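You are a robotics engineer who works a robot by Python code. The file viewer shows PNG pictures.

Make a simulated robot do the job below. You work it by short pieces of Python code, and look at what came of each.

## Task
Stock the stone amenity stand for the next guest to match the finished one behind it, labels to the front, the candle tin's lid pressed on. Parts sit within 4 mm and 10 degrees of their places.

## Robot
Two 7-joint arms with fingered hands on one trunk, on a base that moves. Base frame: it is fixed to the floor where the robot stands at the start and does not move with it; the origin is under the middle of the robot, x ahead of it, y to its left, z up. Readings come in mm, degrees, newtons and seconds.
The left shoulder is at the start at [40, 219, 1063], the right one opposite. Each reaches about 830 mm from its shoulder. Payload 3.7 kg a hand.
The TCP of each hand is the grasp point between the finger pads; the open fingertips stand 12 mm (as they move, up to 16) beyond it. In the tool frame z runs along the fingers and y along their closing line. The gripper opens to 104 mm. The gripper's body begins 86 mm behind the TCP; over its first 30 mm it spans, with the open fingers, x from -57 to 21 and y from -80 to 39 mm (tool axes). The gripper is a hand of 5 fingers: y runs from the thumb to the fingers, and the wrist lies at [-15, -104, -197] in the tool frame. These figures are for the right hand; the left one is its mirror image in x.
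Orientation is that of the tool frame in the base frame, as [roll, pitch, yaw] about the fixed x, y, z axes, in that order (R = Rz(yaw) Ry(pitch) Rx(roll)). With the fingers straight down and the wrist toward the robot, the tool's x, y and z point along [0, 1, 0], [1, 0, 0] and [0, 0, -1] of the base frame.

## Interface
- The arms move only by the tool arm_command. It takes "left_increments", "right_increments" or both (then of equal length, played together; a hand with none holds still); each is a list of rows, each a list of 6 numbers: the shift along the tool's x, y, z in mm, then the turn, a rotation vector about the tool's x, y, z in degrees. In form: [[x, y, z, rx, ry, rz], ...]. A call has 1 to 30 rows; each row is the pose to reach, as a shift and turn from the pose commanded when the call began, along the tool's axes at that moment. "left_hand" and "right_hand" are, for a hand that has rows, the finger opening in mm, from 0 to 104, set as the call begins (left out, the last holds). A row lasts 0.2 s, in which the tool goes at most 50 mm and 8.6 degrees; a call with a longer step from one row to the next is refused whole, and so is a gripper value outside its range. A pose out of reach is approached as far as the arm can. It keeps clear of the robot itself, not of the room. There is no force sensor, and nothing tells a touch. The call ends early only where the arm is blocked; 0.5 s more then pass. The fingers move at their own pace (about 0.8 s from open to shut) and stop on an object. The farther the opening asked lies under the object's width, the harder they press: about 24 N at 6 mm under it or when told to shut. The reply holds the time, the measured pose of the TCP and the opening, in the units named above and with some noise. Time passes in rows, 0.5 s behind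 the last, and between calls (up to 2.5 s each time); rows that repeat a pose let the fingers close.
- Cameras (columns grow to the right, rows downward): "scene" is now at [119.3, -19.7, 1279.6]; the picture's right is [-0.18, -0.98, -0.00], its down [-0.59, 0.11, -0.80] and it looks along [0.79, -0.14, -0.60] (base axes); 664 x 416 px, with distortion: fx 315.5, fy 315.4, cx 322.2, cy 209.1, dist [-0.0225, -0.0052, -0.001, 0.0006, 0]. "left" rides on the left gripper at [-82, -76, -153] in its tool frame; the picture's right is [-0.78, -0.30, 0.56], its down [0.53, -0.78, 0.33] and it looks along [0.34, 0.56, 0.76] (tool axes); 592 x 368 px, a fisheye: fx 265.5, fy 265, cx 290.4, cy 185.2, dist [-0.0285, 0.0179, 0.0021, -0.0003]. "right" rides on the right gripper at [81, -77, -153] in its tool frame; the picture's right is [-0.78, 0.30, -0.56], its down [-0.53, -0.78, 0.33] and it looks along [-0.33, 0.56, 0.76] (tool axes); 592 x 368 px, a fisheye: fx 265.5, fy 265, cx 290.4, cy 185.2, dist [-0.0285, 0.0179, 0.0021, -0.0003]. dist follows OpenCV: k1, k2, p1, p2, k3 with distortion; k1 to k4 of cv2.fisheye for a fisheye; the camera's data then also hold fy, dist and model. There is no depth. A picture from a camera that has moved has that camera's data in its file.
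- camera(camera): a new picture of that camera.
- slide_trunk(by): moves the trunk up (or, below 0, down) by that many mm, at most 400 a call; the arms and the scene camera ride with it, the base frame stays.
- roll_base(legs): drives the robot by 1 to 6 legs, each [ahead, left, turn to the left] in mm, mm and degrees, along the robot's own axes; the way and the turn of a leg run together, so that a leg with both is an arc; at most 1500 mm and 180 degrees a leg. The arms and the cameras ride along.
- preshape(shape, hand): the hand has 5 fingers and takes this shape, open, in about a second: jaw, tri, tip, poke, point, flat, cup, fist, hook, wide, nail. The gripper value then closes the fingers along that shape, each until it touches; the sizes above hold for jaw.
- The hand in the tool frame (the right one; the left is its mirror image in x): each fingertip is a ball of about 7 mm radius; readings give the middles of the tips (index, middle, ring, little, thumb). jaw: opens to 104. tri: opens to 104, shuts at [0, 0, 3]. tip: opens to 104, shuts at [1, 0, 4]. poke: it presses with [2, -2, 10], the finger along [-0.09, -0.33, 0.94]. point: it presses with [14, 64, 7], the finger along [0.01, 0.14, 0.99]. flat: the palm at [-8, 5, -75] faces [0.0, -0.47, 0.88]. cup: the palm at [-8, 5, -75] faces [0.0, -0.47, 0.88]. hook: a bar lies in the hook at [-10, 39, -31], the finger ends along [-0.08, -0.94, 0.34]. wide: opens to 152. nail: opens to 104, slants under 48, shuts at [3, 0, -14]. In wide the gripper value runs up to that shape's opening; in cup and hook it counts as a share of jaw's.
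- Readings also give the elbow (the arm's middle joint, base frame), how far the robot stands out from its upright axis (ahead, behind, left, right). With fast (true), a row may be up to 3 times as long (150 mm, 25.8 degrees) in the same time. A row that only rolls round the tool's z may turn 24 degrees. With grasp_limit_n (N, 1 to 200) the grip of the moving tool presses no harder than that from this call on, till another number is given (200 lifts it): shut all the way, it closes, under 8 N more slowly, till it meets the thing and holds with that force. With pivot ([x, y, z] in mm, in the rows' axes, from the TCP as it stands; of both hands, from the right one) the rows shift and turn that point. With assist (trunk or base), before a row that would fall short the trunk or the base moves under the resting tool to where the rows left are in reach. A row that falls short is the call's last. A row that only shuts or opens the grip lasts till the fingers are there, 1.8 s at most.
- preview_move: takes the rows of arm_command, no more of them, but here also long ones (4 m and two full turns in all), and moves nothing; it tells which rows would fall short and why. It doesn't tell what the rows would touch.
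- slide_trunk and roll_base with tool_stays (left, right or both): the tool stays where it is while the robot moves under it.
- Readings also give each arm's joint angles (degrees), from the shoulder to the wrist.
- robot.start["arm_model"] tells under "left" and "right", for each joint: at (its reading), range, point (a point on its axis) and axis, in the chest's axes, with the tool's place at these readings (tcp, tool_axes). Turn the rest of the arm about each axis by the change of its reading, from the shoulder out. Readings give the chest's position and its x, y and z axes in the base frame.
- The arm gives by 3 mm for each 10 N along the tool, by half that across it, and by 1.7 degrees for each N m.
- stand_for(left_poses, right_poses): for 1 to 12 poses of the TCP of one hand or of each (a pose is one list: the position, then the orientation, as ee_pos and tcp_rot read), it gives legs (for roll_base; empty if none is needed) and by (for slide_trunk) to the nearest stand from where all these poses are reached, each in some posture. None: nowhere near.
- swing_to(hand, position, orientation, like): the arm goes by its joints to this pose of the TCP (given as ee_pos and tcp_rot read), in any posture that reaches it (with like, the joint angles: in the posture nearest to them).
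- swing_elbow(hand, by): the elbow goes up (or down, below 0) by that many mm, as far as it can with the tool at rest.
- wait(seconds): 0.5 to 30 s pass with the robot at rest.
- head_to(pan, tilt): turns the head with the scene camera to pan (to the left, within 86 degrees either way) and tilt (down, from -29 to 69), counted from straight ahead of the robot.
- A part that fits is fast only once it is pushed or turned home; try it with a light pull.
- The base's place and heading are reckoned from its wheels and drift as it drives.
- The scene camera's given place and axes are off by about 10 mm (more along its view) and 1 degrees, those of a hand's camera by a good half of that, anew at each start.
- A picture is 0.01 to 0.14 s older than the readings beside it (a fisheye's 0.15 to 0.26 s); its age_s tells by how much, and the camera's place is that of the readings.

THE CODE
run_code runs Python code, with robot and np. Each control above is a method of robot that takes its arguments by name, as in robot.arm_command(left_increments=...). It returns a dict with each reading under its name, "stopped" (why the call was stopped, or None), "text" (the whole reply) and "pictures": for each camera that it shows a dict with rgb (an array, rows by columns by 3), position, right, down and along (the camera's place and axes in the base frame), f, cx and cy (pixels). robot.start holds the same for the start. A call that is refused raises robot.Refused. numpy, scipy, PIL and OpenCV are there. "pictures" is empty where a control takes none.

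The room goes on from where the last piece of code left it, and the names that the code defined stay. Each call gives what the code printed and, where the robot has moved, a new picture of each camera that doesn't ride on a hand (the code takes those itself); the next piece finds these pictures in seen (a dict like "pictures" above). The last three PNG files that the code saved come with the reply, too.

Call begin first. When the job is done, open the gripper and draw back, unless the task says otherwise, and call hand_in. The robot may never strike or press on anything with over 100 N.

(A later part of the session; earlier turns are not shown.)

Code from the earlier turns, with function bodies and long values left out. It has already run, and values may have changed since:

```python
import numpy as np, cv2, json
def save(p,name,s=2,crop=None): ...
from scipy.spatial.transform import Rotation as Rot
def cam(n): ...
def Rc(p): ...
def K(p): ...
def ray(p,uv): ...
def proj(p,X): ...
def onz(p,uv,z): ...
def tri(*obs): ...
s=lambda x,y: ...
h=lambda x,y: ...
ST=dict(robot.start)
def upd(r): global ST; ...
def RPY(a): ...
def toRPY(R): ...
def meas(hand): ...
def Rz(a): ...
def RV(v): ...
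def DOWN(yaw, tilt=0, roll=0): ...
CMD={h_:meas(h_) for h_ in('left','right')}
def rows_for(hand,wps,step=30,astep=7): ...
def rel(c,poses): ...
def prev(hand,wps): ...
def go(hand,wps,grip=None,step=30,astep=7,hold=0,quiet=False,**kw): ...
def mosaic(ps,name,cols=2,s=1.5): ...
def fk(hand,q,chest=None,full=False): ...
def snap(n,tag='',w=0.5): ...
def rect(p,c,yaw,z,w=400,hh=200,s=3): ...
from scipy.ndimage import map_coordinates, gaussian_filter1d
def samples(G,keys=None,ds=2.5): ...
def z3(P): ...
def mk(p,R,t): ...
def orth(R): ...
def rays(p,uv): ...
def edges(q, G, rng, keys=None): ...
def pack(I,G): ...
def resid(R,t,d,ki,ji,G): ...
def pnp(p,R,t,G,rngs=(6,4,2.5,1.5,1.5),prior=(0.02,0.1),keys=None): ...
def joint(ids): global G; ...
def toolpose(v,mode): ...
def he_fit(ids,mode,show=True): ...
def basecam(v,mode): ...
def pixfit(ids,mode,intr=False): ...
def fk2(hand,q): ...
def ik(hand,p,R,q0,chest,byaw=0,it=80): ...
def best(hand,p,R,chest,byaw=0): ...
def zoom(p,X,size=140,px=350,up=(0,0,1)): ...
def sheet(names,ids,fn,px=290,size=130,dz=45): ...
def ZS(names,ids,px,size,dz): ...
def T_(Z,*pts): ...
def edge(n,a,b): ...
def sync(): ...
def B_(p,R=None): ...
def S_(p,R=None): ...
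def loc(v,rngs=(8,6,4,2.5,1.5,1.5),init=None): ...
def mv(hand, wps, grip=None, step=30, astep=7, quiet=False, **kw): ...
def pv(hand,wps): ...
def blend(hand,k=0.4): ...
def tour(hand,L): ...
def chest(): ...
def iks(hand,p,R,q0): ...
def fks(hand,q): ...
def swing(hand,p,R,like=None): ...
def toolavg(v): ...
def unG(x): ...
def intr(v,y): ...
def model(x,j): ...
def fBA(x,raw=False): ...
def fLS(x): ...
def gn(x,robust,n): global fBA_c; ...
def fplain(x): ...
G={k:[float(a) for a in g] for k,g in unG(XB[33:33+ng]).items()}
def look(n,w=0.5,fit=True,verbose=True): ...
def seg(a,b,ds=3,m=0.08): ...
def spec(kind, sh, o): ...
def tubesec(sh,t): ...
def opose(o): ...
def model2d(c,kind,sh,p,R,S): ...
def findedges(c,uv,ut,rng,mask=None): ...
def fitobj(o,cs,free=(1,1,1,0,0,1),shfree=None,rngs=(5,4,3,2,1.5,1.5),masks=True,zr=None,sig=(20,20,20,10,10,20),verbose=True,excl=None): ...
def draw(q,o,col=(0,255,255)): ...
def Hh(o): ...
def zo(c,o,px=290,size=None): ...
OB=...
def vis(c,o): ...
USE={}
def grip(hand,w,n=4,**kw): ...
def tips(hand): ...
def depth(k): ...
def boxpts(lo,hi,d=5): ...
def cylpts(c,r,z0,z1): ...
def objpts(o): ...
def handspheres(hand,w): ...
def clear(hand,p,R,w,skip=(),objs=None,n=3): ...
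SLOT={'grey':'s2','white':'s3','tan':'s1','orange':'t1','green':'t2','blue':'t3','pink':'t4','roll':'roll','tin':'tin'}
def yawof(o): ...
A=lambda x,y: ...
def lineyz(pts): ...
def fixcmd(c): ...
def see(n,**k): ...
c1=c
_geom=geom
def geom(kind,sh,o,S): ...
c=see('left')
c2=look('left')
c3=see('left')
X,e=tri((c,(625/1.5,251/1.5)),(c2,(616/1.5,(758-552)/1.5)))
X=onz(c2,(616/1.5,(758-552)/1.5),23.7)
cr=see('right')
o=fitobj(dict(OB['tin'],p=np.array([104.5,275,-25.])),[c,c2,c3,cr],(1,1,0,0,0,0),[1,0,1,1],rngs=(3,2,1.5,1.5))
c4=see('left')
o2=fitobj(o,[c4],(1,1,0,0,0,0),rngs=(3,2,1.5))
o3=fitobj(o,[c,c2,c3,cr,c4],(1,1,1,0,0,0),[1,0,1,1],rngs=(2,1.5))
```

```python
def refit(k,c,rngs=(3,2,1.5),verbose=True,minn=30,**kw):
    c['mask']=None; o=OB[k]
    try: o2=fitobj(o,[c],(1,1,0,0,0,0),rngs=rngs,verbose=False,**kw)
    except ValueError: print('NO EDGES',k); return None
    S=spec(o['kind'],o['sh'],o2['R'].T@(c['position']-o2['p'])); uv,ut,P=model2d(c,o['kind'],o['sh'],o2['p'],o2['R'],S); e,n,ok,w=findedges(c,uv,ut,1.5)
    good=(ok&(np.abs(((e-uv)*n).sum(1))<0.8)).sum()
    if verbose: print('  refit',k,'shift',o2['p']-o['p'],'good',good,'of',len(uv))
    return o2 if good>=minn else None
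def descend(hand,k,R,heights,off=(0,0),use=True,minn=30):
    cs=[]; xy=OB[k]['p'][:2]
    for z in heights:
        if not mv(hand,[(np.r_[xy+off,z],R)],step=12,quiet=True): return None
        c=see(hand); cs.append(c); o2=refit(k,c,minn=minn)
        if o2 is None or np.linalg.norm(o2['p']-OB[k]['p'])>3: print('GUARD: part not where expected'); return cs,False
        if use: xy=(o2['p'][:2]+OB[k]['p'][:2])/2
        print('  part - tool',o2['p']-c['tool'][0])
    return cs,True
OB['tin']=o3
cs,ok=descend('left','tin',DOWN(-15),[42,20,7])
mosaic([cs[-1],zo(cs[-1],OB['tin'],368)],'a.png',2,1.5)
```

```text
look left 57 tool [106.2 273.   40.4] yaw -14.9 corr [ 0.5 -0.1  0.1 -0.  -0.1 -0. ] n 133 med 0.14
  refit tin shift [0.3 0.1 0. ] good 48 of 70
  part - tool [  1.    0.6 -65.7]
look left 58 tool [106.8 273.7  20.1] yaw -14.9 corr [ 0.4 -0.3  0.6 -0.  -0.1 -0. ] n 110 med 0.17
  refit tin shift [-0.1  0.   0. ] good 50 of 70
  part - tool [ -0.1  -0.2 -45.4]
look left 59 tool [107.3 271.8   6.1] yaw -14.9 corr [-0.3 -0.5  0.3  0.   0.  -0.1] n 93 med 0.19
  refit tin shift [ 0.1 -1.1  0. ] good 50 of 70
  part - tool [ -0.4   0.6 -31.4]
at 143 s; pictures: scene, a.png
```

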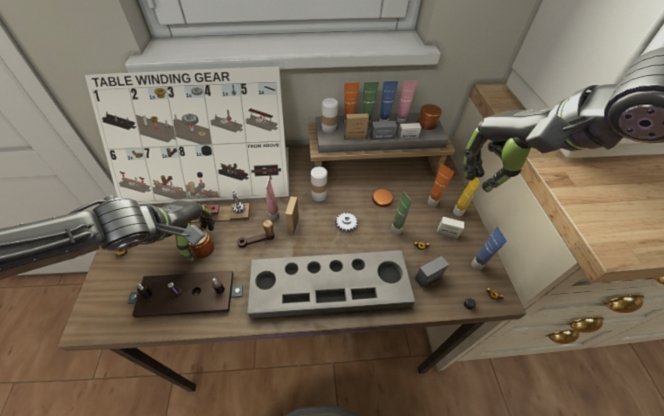

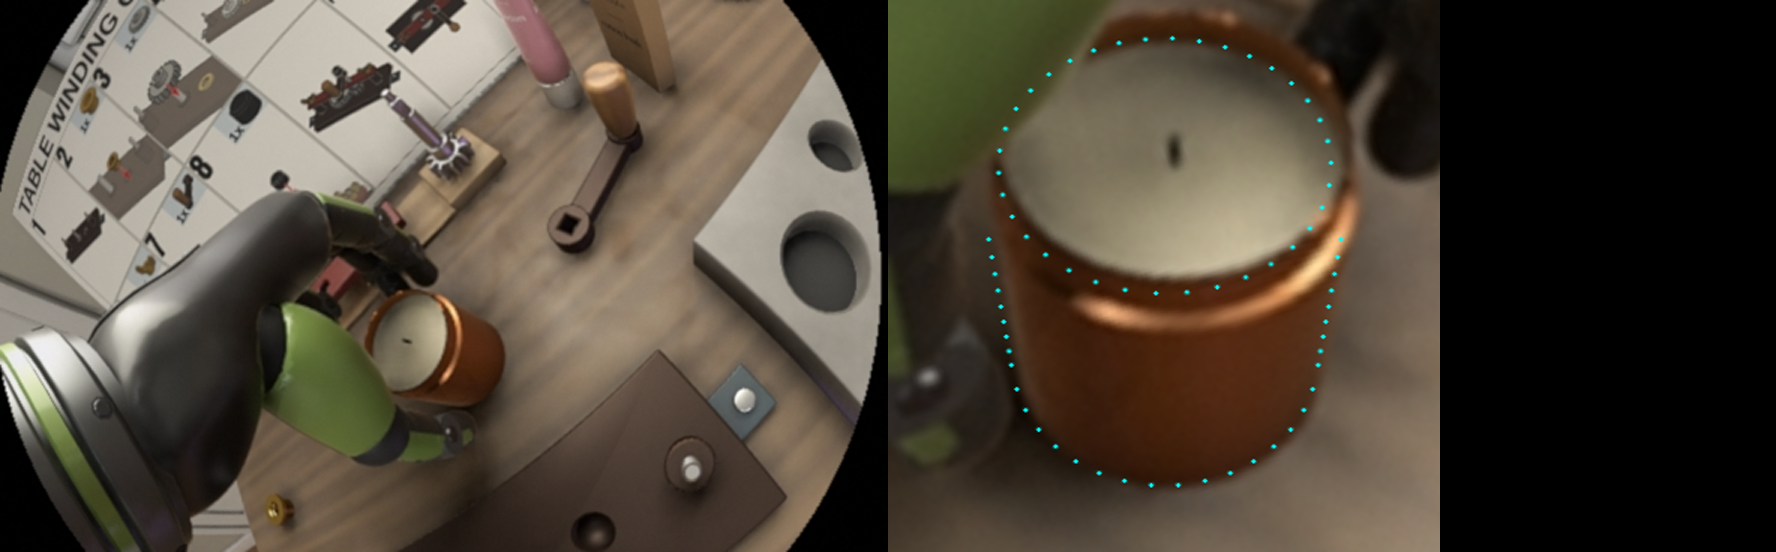

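```python
def geom(kind,sh,o,S):
    P,T=_geom(kind,sh,o,S)
    if kind=='cyl' and len(sh)==4:
        m=S[0]=='top'; P[m,:2]*=sh[2]/sh[0]; a0=np.arctan2(o[1],o[0]); P[m,2]=sh[3]+3.0*(np.cos(S[1][m,0]-a0)>0.05)
    return P,T
o=fitobj(OB['tin'],[c,c2,c3,cr,c4]+cs,(1,1,1,0,0,0),[1,0,1,1],rngs=(2,1.5,1.5)); OB['tin']=o
grip('left',0,n=6,grasp_limit_n=12); print(ST['left_opening'],tips('left').tolist())
g0_=look('left'); refit('tin',g0_)
def up(hand,dz,step=8,**k):
    p,R=S_(*CMD[hand]); return mv(hand,[(p+[0,0,dz],R)],step=step,**k)
up('left',25); g1=see('left')
INH={}
def sethold(k,c,o=None):
    o=o or OB[k]; p,R=c['tool']; INH[k]=(R.T@(o['p']-p),R.T@o['R'])
def held(k,c):
    p,R=c['tool']; return dict(OB[k],p=p+R@INH[k][0],R=R@INH[k][1])
sethold('tin',g0_); print(INH['tin'][0],ST['left_opening'])
mosaic([g1,zo(g0_,OB['tin'],368),zo(g1,held('tin',g1),368)],'a.png',3,1)
```

```text
tin p [106.8 273.4 -25.4] rpy [0. 0. 0.] sh [23.9 38.  21.4 46.1] n 501 med 0.19 sd [0.1 0.  0.3 0.1 0.  0.2]
40.6 [[-8.0, 27.4, 3.4], [7.6, 26.4, 4.2], [25.1, -5.1, -65.1], [35.6, -6.6, -69.2], [0.3, -29.5, 3.6]]
look left 60 tool [107.3 271.8   6. ] yaw -14.9 corr [-0.3 -0.5  0.3  0.   0.  -0.1] n 93 med 0.19
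  refit tin shift [-0.1 -0.9  0. ] good 39 of 70
left at [107.  275.2  31.6] err [-0.3  3.4  0.4] [ 0.  -0.1  0.1] open 40.5 q [ 70.  53. -98.  98.  42. -40.  53.] el [-185.  506.  347.]
look left 61 tool [107.2 274.7  31.5] yaw -14.9 corr [ 0.2 -0.4  0.6 -0.  -0.  -0. ] n 120 med 0.17
[ 1.6 -0.9 31.4] 40.5
at 148 s; pictures: scene, a.png
```

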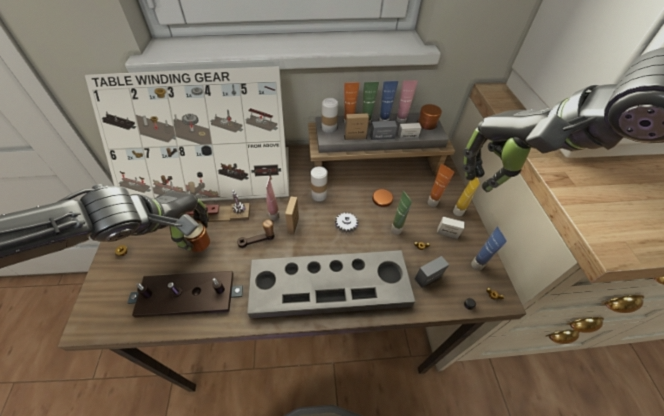

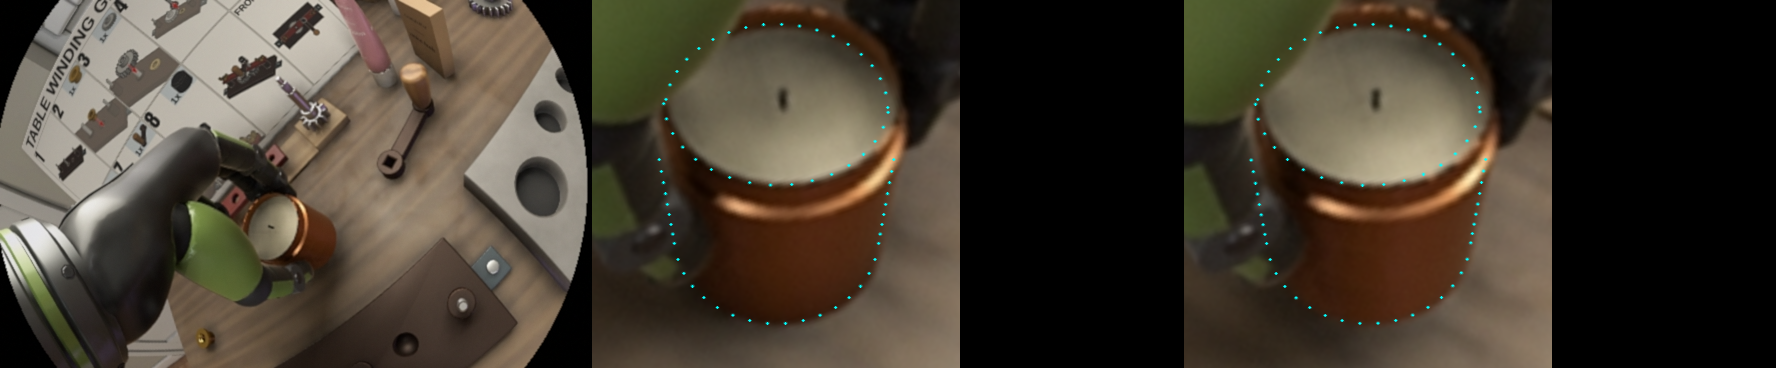

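```python
W=[([80,-335,225],DOWN(45))]; print(pv('right',W),clear('right',*W[0],12)); mv('right',W)
fixcmd(g1)
g=G['tin']; W=[([107,274,110],DOWN(-15)),([40,60,110],DOWN(-15)),([g[0],g[1],100],DOWN(-20)),([g[0],g[1],60],DOWN(-20))]
print(pv('left',W)); mv('left',W,step=25); a=see('left'); b=see('right',w=0)
o=held('tin',a); a['mask']=None;b['mask']=None
o2=fitobj(o,[a,b],(1,1,1,1,1,0),rngs=(3,2,1.5),sig=(3,3,1.5,1.5,1.5,1)); print(o['p'])
mosaic([a,b,zo(a,o2,368),zo(b,o2,368)],'a.png',2,1.5)
```

```text
True [('appliance', 41.0), ('counter', 56.0), ('cabinet', 99.0)]
right at [  80.3 -332.3  225.5] err [0.3 2.7 0.5] [ 0.6 -0.2  0.4] open 10.4 q [ 86.  76. -86.  91. 110. -59. -36.] el [-272. -479.  422.]
True
left at [  11.1 -126.6   56.5] err [ 2.6 -2.7 -3.5] [0.4 0.2 0.1] open 40.2 q [ 63.  -5. -93.  85.  27. -77.  76.] el [-97. 215. 279.]
look left 62 tool [  10.3 -125.8   57.6] yaw -20.0 corr [-0.5  0.8  0.8 -0.2  0.2 -0.1] n 245 med 0.15
look right 63 tool [  80.9 -332.6  224.7] yaw 45.4 corr [ 0.  -0.  -0.1 -0.1  0.1 -0. ] n 173 med 0.15
tin p [   9.9 -124.4   24.8] rpy [ 0.2  1.8 -5. ] sh [23.9 38.  21.4 46.1] n 125 med 0.13 sd [0.2 0.1 0.2 0.2 0.2]
[   9.7 -123.9   26.2]
at 155 s; pictures: scene, a.png
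```

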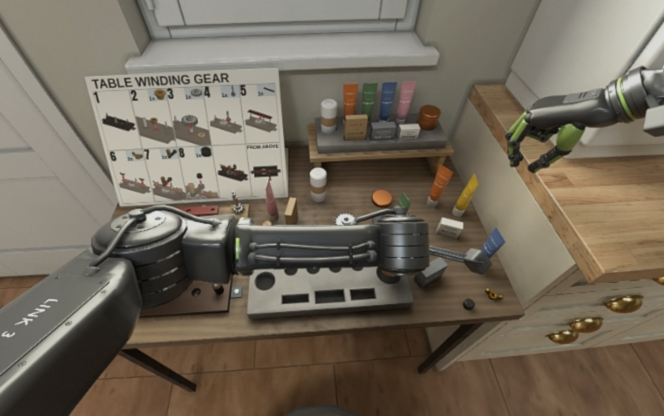

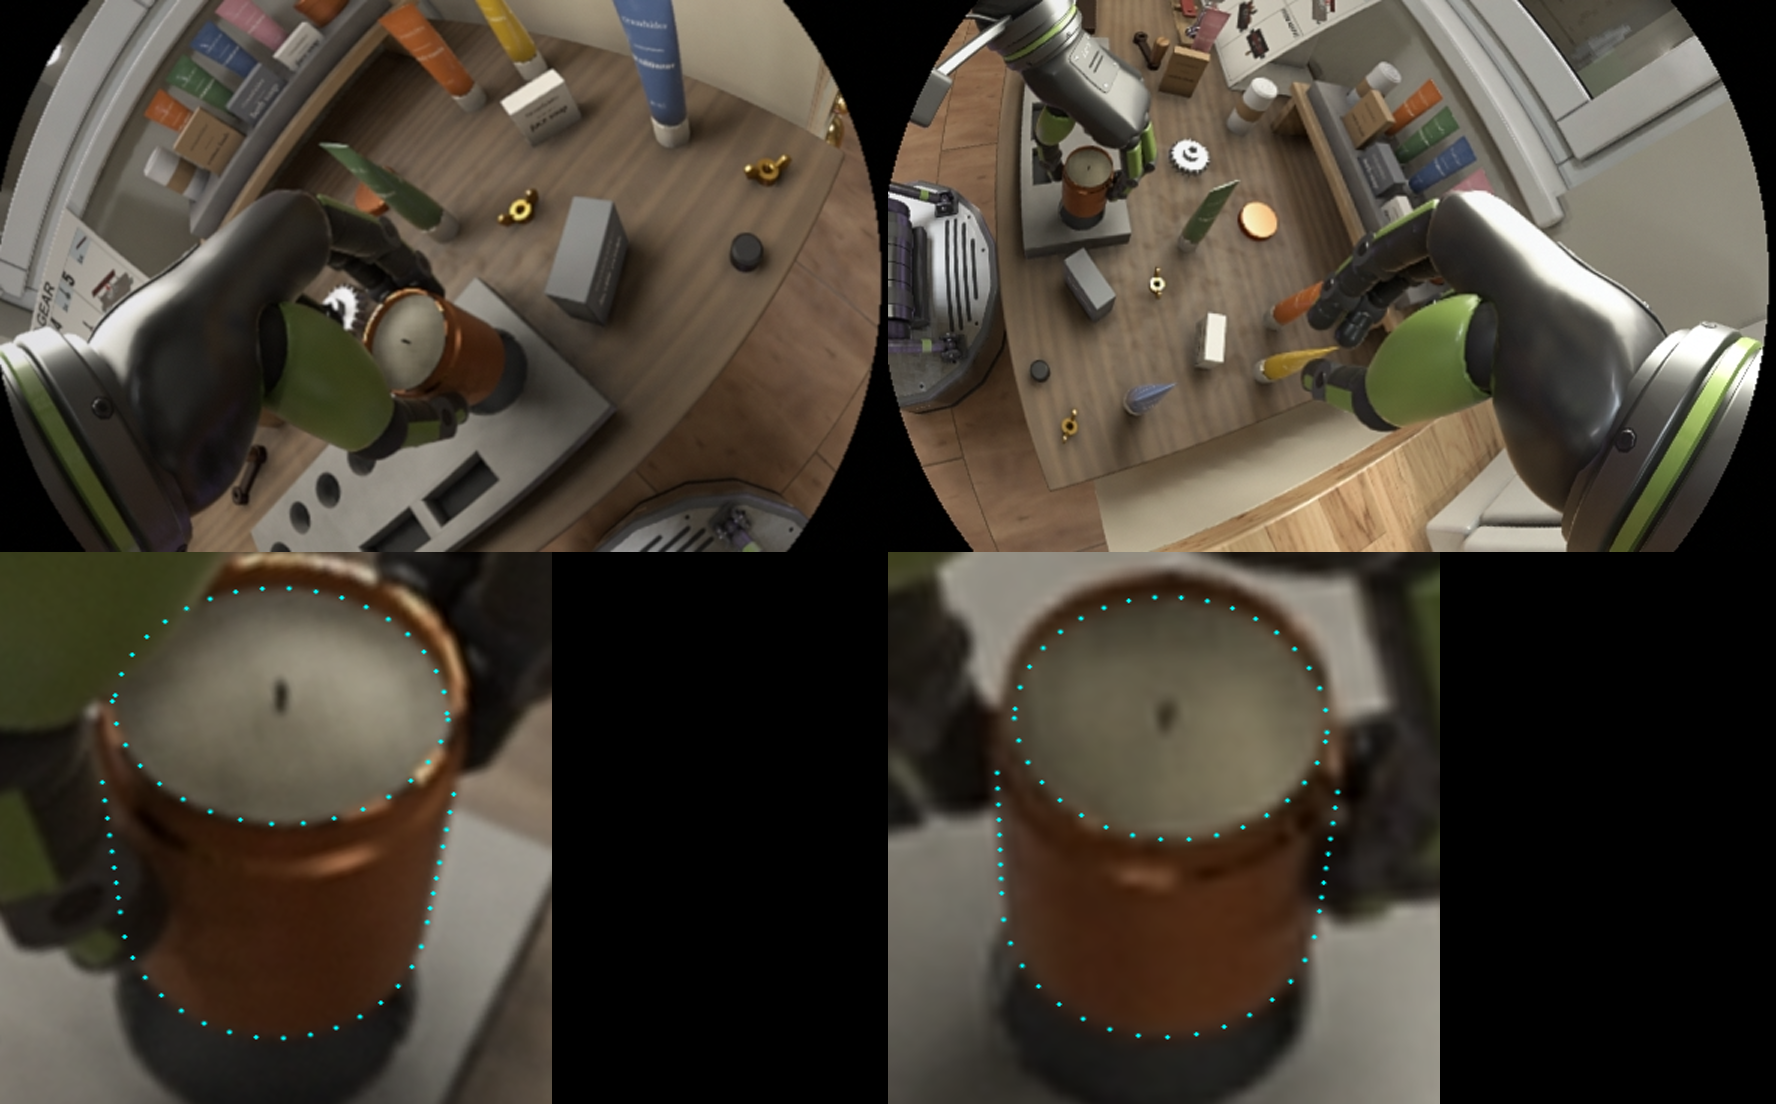

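```python
import inspect
def edges(q,G,rng,keys=None):
    P,N,I=samples(G,keys); im=q['rgb'].astype(float); g=im.mean(2)*0.5+im[...,2]*0.5
    uv=proj(q,z3(P)); uv2=proj(q,z3(P+N*0.5)); T=np.c_[-N[:,1],N[:,0]]; ut=proj(q,z3(P+T*0.5))-uv; ut/=np.linalg.norm(ut,axis=1)[:,None]
    n=np.c_[-ut[:,1],ut[:,0]]; n*=np.sign(((uv2-uv)*n).sum(1))[:,None]
    ts=np.arange(-rng-3,rng+3.01,0.25); S=uv[:,None]+ts[None,:,None]*n[:,None]
    val=sum(map_coordinates(g,[S[...,1]+o*ut[:,None,1],S[...,0]+o*ut[:,None,0]],order=1) for o in(-.7,0,.7))/3
    d=-gaussian_filter1d(val,2,axis=1,order=1)*4; d[:,:12]=0; d[:,-12:]=0
    j=d.argmax(1); j=np.clip(j,12,len(ts)-13); r=np.arange(len(P)); a,b,c=d[r,j-1],d[r,j],d[r,j+1]
    t=ts[j]+0.25*np.clip((a-c)/(2*(a-2*b+c)-1e-9),-1,1); e=uv+t[:,None]*n
    o=e-2.5*n; col=np.stack([map_coordinates(im[...,k],[o[:,1],o[:,0]],order=1) for k in range(3)],1)
    H,W=g.shape
    ok=(b>5)&(j>12)&(j<len(ts)-13)&(col.mean(1)>62)&((col.max(1)-col.min(1))<0.24*col.max(1))&(e[:,0]>3)&(e[:,0]<W-4)&(e[:,1]>3)&(e[:,1]<H-4)
    if q['model']=='fisheye': ok&=np.hypot(e[:,0]-q['cx'],e[:,1]-q['cy'])<286
    # leave out edge points hidden by or next to parts that stand in the stand or hang over it
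    for ob in OCC:
        u=proj(q,objpts(ob)[::3]); hull=cv2.convexHull(u.astype(np.float32)); m=np.zeros((H,W),np.uint8); cv2.fillConvexPoly(m,hull.astype(np.int32),1); m=cv2.dilate(m,np.ones((7,7)))
        ok&=m[np.clip(e[:,1],0,H-1).astype(int),np.clip(e[:,0],0,W-1).astype(int)]==0
    return e[ok],[I[i] for i in np.where(ok)[0]]
OCC=[]; DONE=[]
def other(hand): return 'left' if hand=='right' else 'right'
def target_tool(k,p,R): 
    Rt=R@INH[k][1].T; return np.array(p,float)-Rt@INH[k][0],Rt
def upright(R):
    z=R[:,2]; ax=np.cross(z,[0,0,1.]); n=np.linalg.norm(ax); return R if n<1e-9 else RV(ax/n*np.degrees(np.arcsin(n)))@R
def measure_held(hand,k,obs=True,sig=(2,2,1,1.2,1.2,1.5),rngs=(3,2,1.5),gain=1.0,excl=None):
    global OCC
    p,R=S_(*CMD[hand]); OCC=[OB[j] for j in DONE]+[held(k,{'tool':(p,R)})]
    a=see(hand,verbose=False); a['mask']=None; cs=[a]
    if obs: b=look(other(hand),w=0,verbose=False); b['mask']=None; cs.append(b)
    o=held(k,a); o2=fitobj(o,cs,(1,1,1,1,1,o['kind']!='cyl'),rngs=rngs,sig=sig,verbose=False,excl=excl,zr=(0.5,1e4) if o['p'][2]<0 else None)
    d=o2['p']-o['p']; o3=dict(o2,p=o['p']+gain*d,R=RV(gain*Rot.from_matrix(o2['R']@o['R'].T).as_rotvec(degrees=True))@o['R']); sethold(k,a,o3)
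    print(' ',k,'bottom',o2['p'],'rpy',toRPY(o2['R']),'| vs hold',d,'sd',o2['sd'].round(1),'tool',a['tool'][0],'open',ST[hand+'_opening'])
    OCC=[OB[j] for j in DONE]
    return o3,cs
def servo(hand,k,xy,z,yaw=None,step=6,**kw):
    p,R=S_(*CMD[hand]); Ro=upright(R@INH[k][1]) if yaw is None else Rz(yaw)
    if not mv(hand,[target_tool(k,[xy[0],xy[1],z],Ro)],step=step,quiet=True): raise RuntimeError('move stopped')
    return measure_held(hand,k,**kw)
def show(o,cs,extra=None):
    ims=[c for c in cs]+[zo(c,o,368) for c in cs]; mosaic([cv2.resize(i['rgb'],None,fx=1.4,fy=1.4,interpolation=cv2.INTER_CUBIC) for i in ims],'a.png',len(cs),1)
sethold('tin',a,o2); print(G['tin'])
for z in(12,4,3): o,cs=servo('left','tin',G['tin'],z,gain=0.6)
show(o,cs)
```

```text
[8.498491031616167, -123.85431537280061, 25.317013908888185]
  tin bottom [   7.4 -123.3   13.6] rpy [-0.4 -0.6 -5.1] | vs hold [-0.2 -0.3 -0. ] sd [0.2 0.1 0.2 0.2 0.2] tool [   6.7 -124.1   46.5] open 39.9
  tin bottom [   6.3 -123.7    3.6] rpy [ 0.3  0.1 -5.1] | vs hold [-0.3 -0.1  0.2] sd [0.3 0.2 0.2 0.2 0.3] tool [   6.1 -124.8   36.3] open 39.9
  tin bottom [   8.8 -124.1    2.9] rpy [-0.4  0.  -5.1] | vs hold [-0.  -0.1 -0. ] sd [0.2 0.2 0.3 0.3 0.2] tool [   8.5 -124.9   35.6] open 39.9
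at 159 s; pictures: scene, a.png
```

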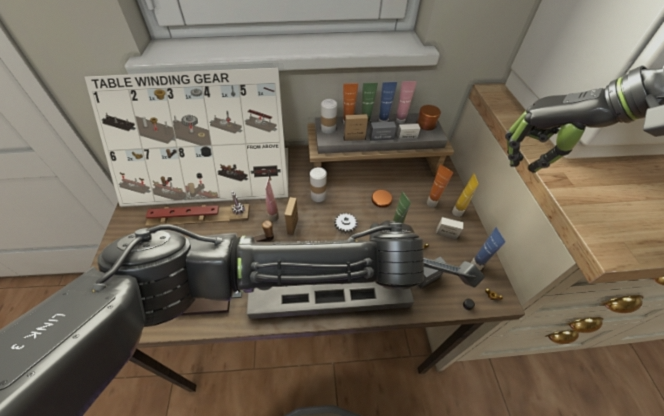

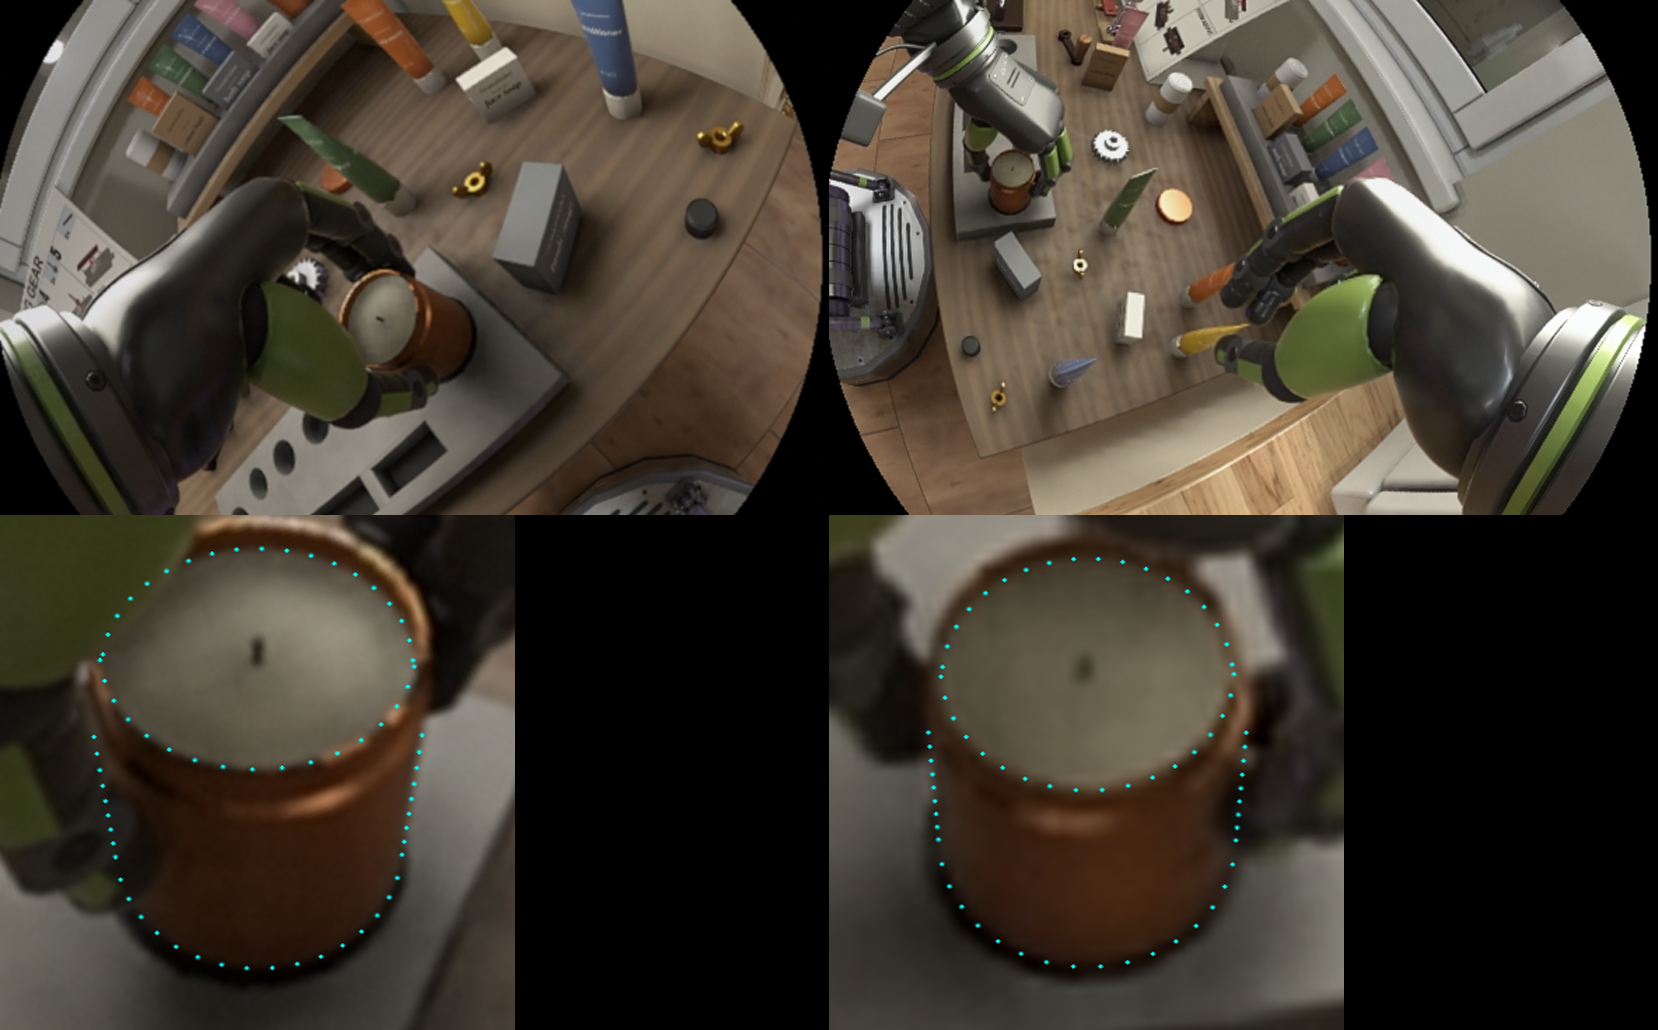

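```python
for z in(-2,-7,-10.5):
    o,cs=servo('left','tin',G['tin'],z,step=3,gain=0.3)
    if o['p'][2]-z>2: print('held up'); break
show(o,cs)
```

```text
tin bottom [   8.3 -123.    -1.4] rpy [ 0.9 -0.3 -5.1] | vs hold [0.3 0.3 0.2] sd [0.4 0.2 0.3 0.3 0.3] tool [   7.7 -124.4   31.2] open 40.1
  tin bottom [   7.6 -125.5   -3.3] rpy [-0.1 -0.4 -5.4] | vs hold [ 0.  -0.2  0.5] sd [0.5 0.3 0.3 0.6 0.8] tool [   7.2 -126.1   28.9] open 40.9
held up
at 162 s; pictures: scene, a.png
```

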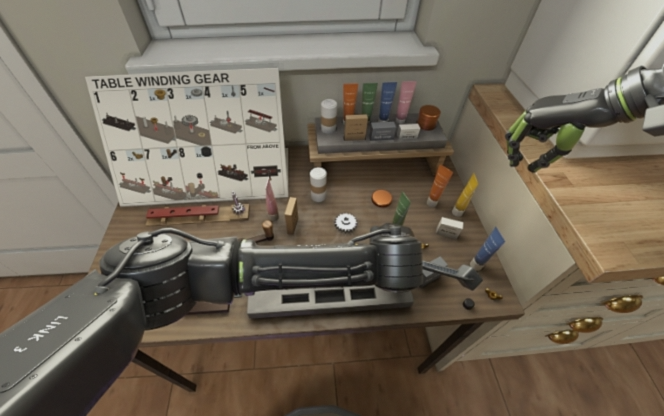

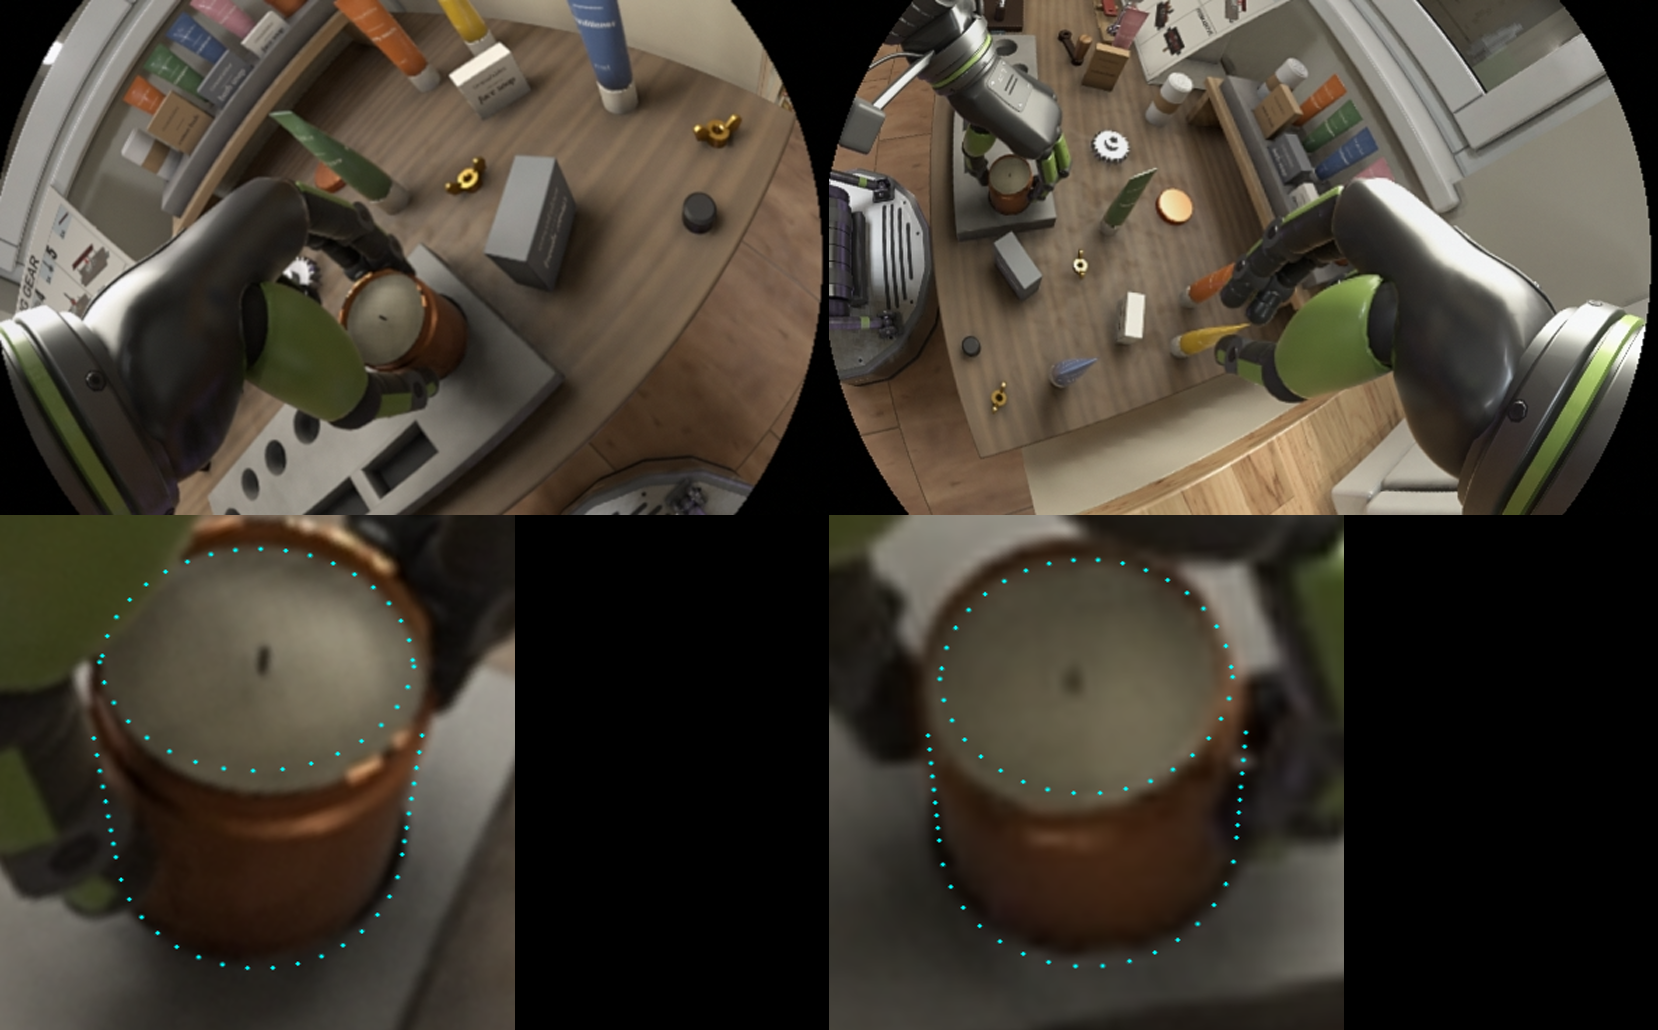

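```python
oo=dict(o); oo['R']=RV([8,0,0])@o['R']; oo['p']=o['p']+[0,4,1]
o2=fitobj(oo,cs,(1,1,1,1,1,0),rngs=(5,4,3,2,1.5),sig=(5,5,3,6,6,1))
def drawG(q,keys,z=0,col=(255,255,0)):
    P,N,I=samples(G,keys); im=np.ascontiguousarray(q['rgb'])
    for u in proj(q,z3(P)+[0,0,z]): cv2.circle(im,(int(round(u[0]*8)),int(round(u[1]*8))),7,col,-1,cv2.LINE_AA,3)
    q['rgb']=im; return q
def gam(q,g=0.65): q['rgb']=(255*(q['rgb']/255.)**g).astype(np.uint8); return q
mosaic([drawG(draw(gam(zoom(c_,o2['p']+[0,0,15],90,700)),o2),['tin']) for c_ in cs]+[gam(zoom(c_,o2['p']+[0,0,15],90,700)) for c_ in cs],'a.png',2,1)
```

```text
tin p [   8.7 -124.7   -1.7] rpy [ 3.9 -4.  -5.2] sh [23.9 38.  21.4 46.1] n 128 med 0.18 sd [0.3 0.2 0.3 0.3 0.3]
at 162 s; pictures: a.png
```

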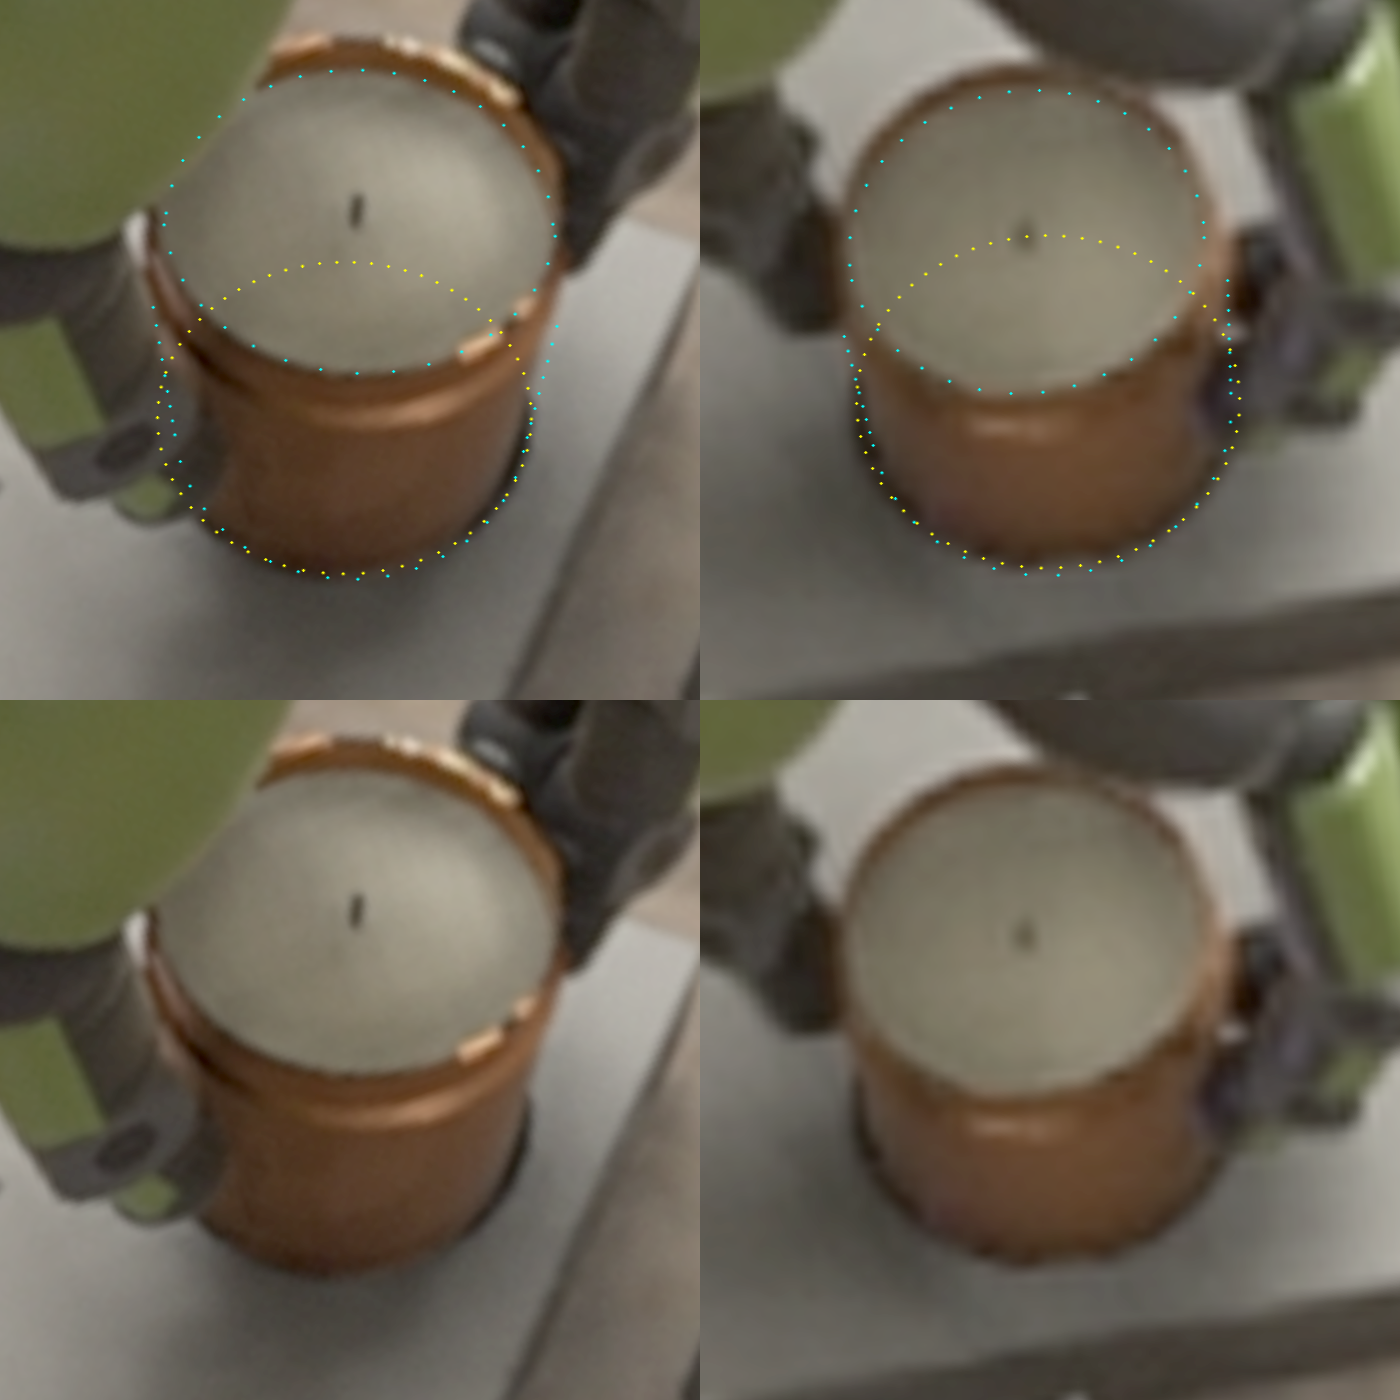

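```python
def nudge(hand,d,step=2,hold=0,**k):
    p,R=S_(*CMD[hand]); return mv(hand,[(p+np.array(d,float),R)],step=step,quiet=True,hold=hold,**k)
sethold('tin',cs[0],o2)
nudge('left',[0,0,1.5]); nudge('left',[-1.1,-1.1,0],step=0.6)
o,cs=measure_held('left','tin',rngs=(4,3,2,1.5),sig=(3,3,2,4,4,1))
def show2(o,cs,key,size=90,dz=15,px=600): mosaic([drawG(draw(gam(zoom(c_,o['p']+[0,0,dz],size,px)),o),[key]) for c_ in cs]+[gam(zoom(c_,o['p']+[0,0,dz],size,px)) for c_ in cs],'a.png',len(cs),1)
show2(o,cs,'tin')
```

```text
tin bottom [  11.8 -122.7   -2.4] rpy [ 4.2 -5.7 -5.1] | vs hold [2.5 1.4 1.4] sd [0.4 0.2 0.3 0.3 0.4] tool [   8.  -125.6   26.7] open 40.6
at 164 s; pictures: scene, a.png
```

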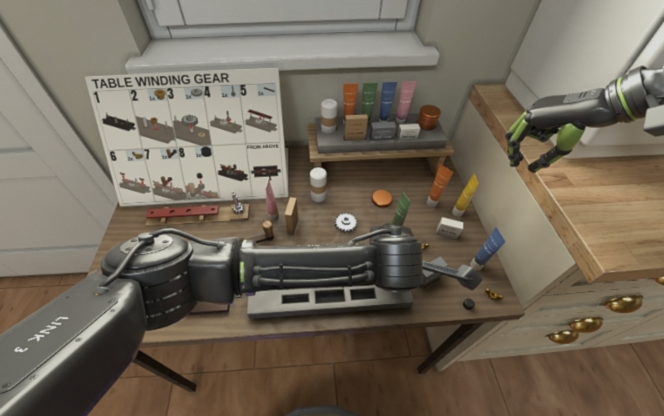

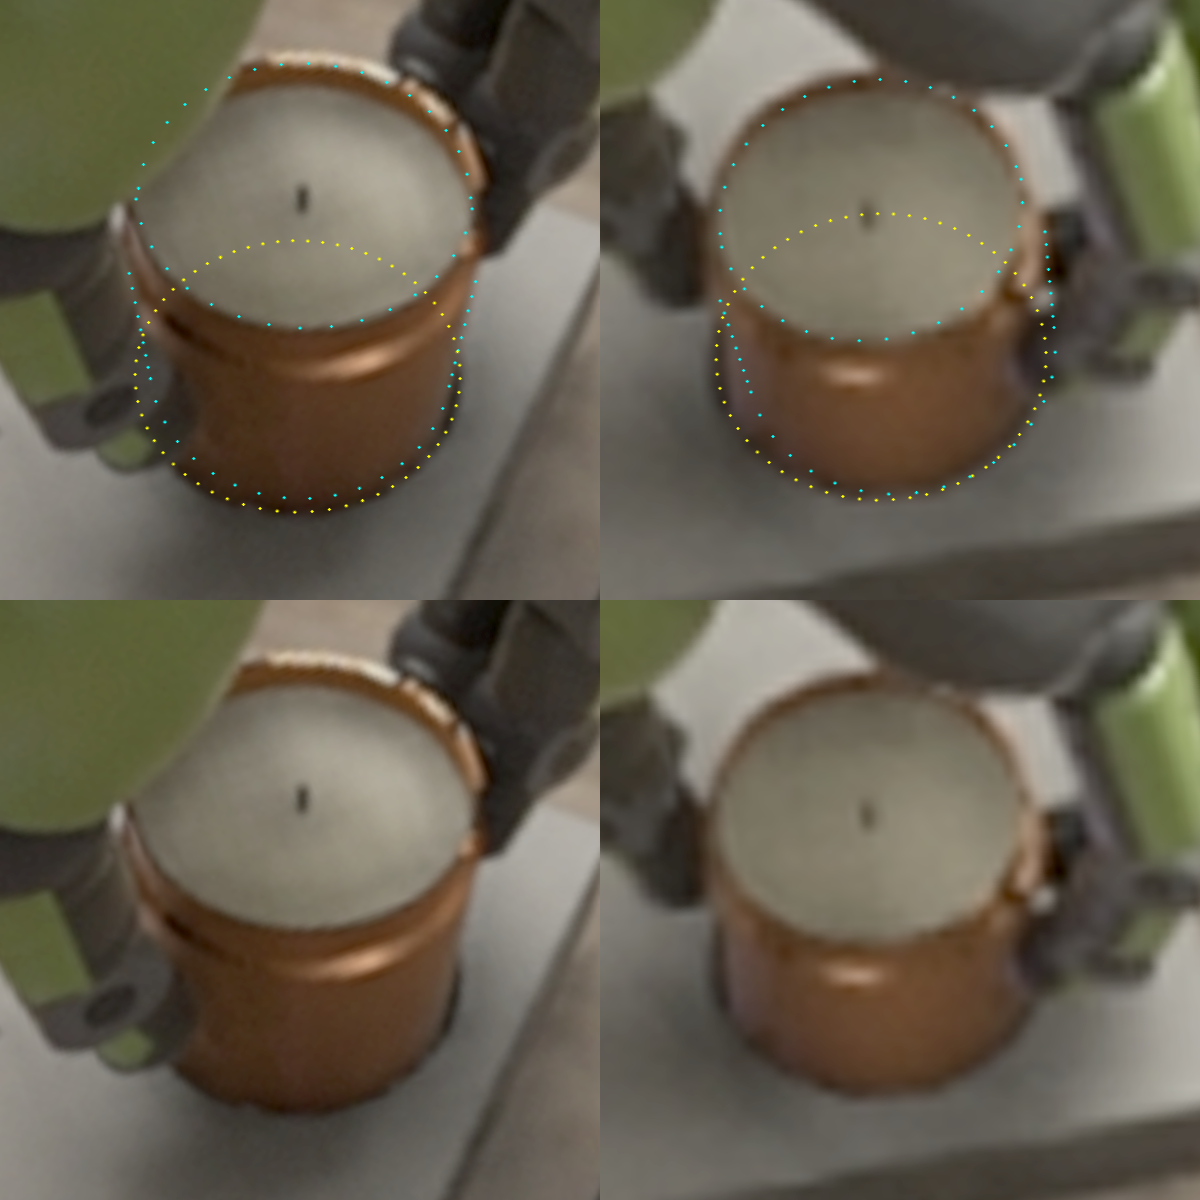

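```python
def seated(k,cs,z0,free=(1,1,1,1,1,0),rngs=(4,3,2,1.5),R=None,sig=(1.5,1.5,4,3,3,4)):
    g=G[SLOT[k]]; return fitobj(dict(OB[k],p=np.array([g[0],g[1],z0]),R=np.eye(3) if R is None else R),cs,free,rngs=rngs,sig=sig,zr=(2,1e4))
o=seated('tin',cs,-6.); sethold('tin',cs[0],o)
for dz in(-3,-2.5):
    nudge('left',[0,0,dz],step=1.5); o,cs=measure_held('left','tin',gain=0.5)
show2(o,cs,'tin')
```

```text
tin p [   6.8 -124.    -5. ] rpy [ 1.9 -0.1 -0. ] sh [23.9 38.  21.4 46.1] n 98 med 0.15 sd [0.3 0.2 0.3 0.3 0.3]
  tin bottom [   6.7 -124.    -7.5] rpy [ 0.9 -0.1  0. ] | vs hold [-0.  -0.2  0.3] sd [0.4 0.2 0.3 0.3 0.3] tool [   7.8 -125.6   24. ] open 40.2
  tin bottom [   6.8 -123.9  -10.5] rpy [ 0.7  0.2 -0. ] | vs hold [-0. -0.  0.] sd [0.4 0.3 0.3 0.3 0.3] tool [   8.  -125.5   21. ] open 40.2
at 166 s; pictures: scene, a.png
```

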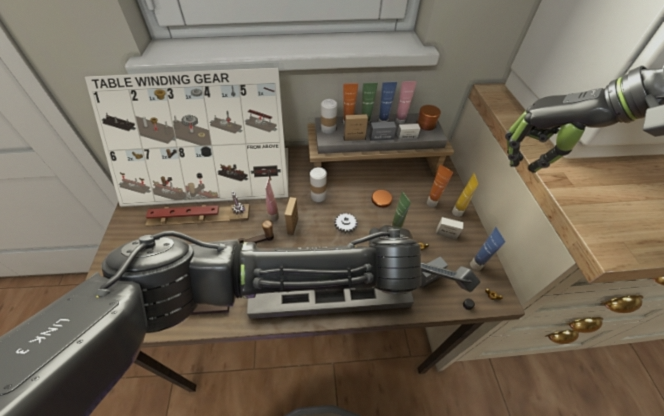

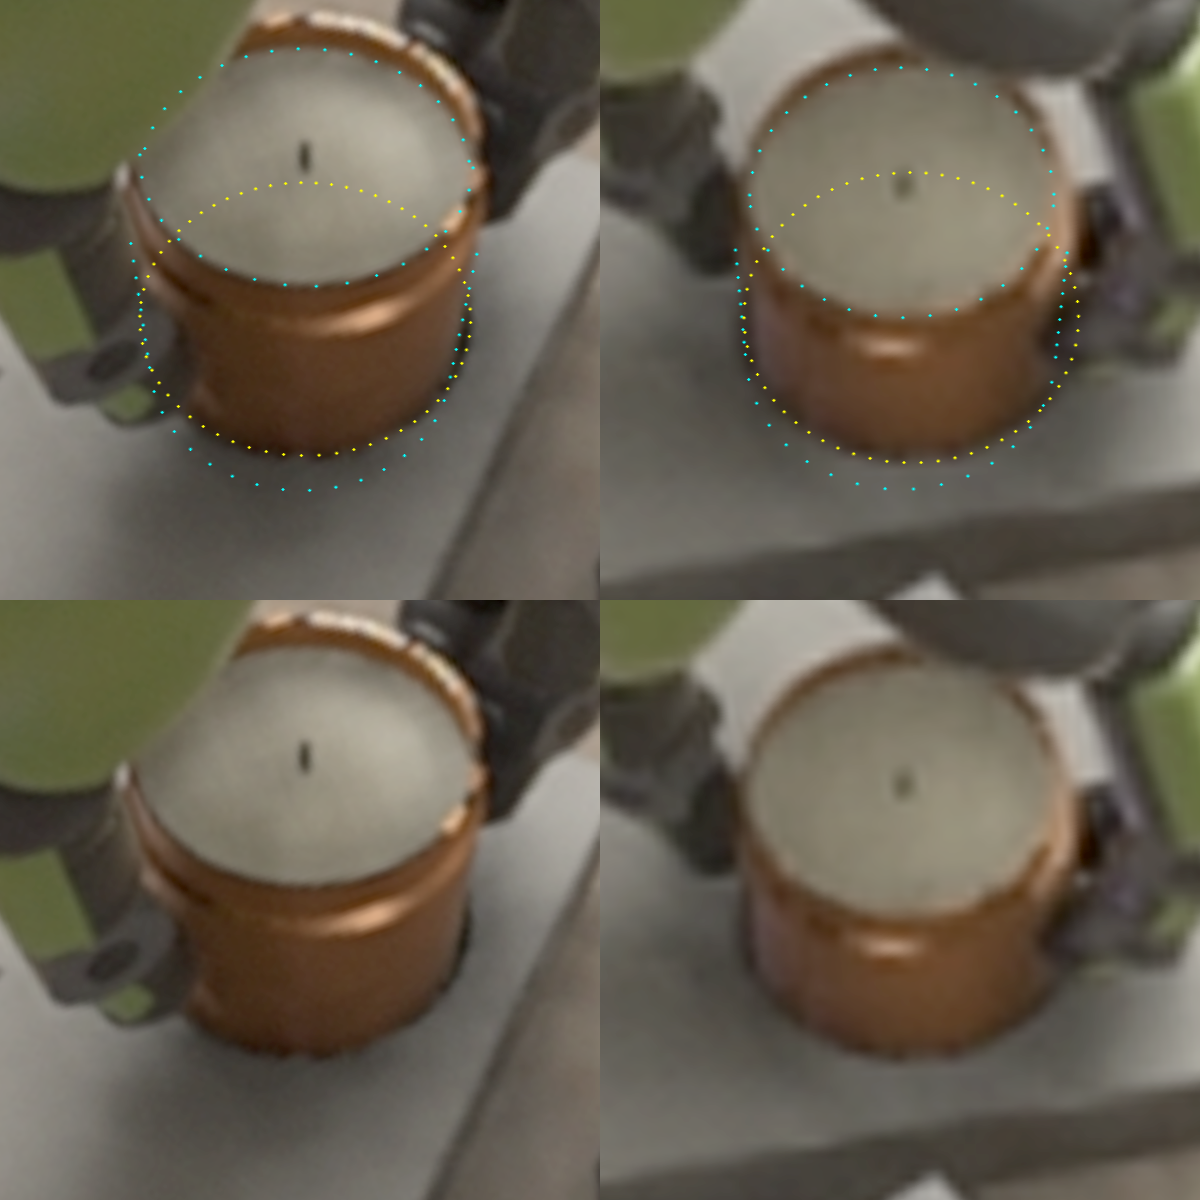

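```python
zp=o['p'][2]
for i in range(3):
    nudge('left',[0.3,0.2,-1.6],step=1.6); o,cs=measure_held('left','tin',gain=1)
    if zp-o['p'][2]<0.8: print('bottomed'); break
    zp=o['p'][2]
```

```text
tin bottom [   6.8 -123.9  -11.7] rpy [ 0.4  0.4 -0. ] | vs hold [-0.2 -0.2 -0.1] sd [0.4 0.2 0.3 0.3 0.3] tool [   8.1 -125.3   20.1] open 40.2
  tin bottom [   6.9 -124.   -12.7] rpy [0.4 0.5 0. ] | vs hold [-0.1  0.1  0. ] sd [0.4 0.3 0.3 0.3 0.3] tool [   8.4 -125.5   19. ] open 40.2
  tin bottom [   7.1 -123.9  -13.1] rpy [-0.2  1.  -0. ] | vs hold [-0.  -0.2 -0.1] sd [0.4 0.2 0.3 0.3 0.3] tool [   8.6 -125.2   18.7] open 40.2
bottomed
at 169 s; pictures: scene
```

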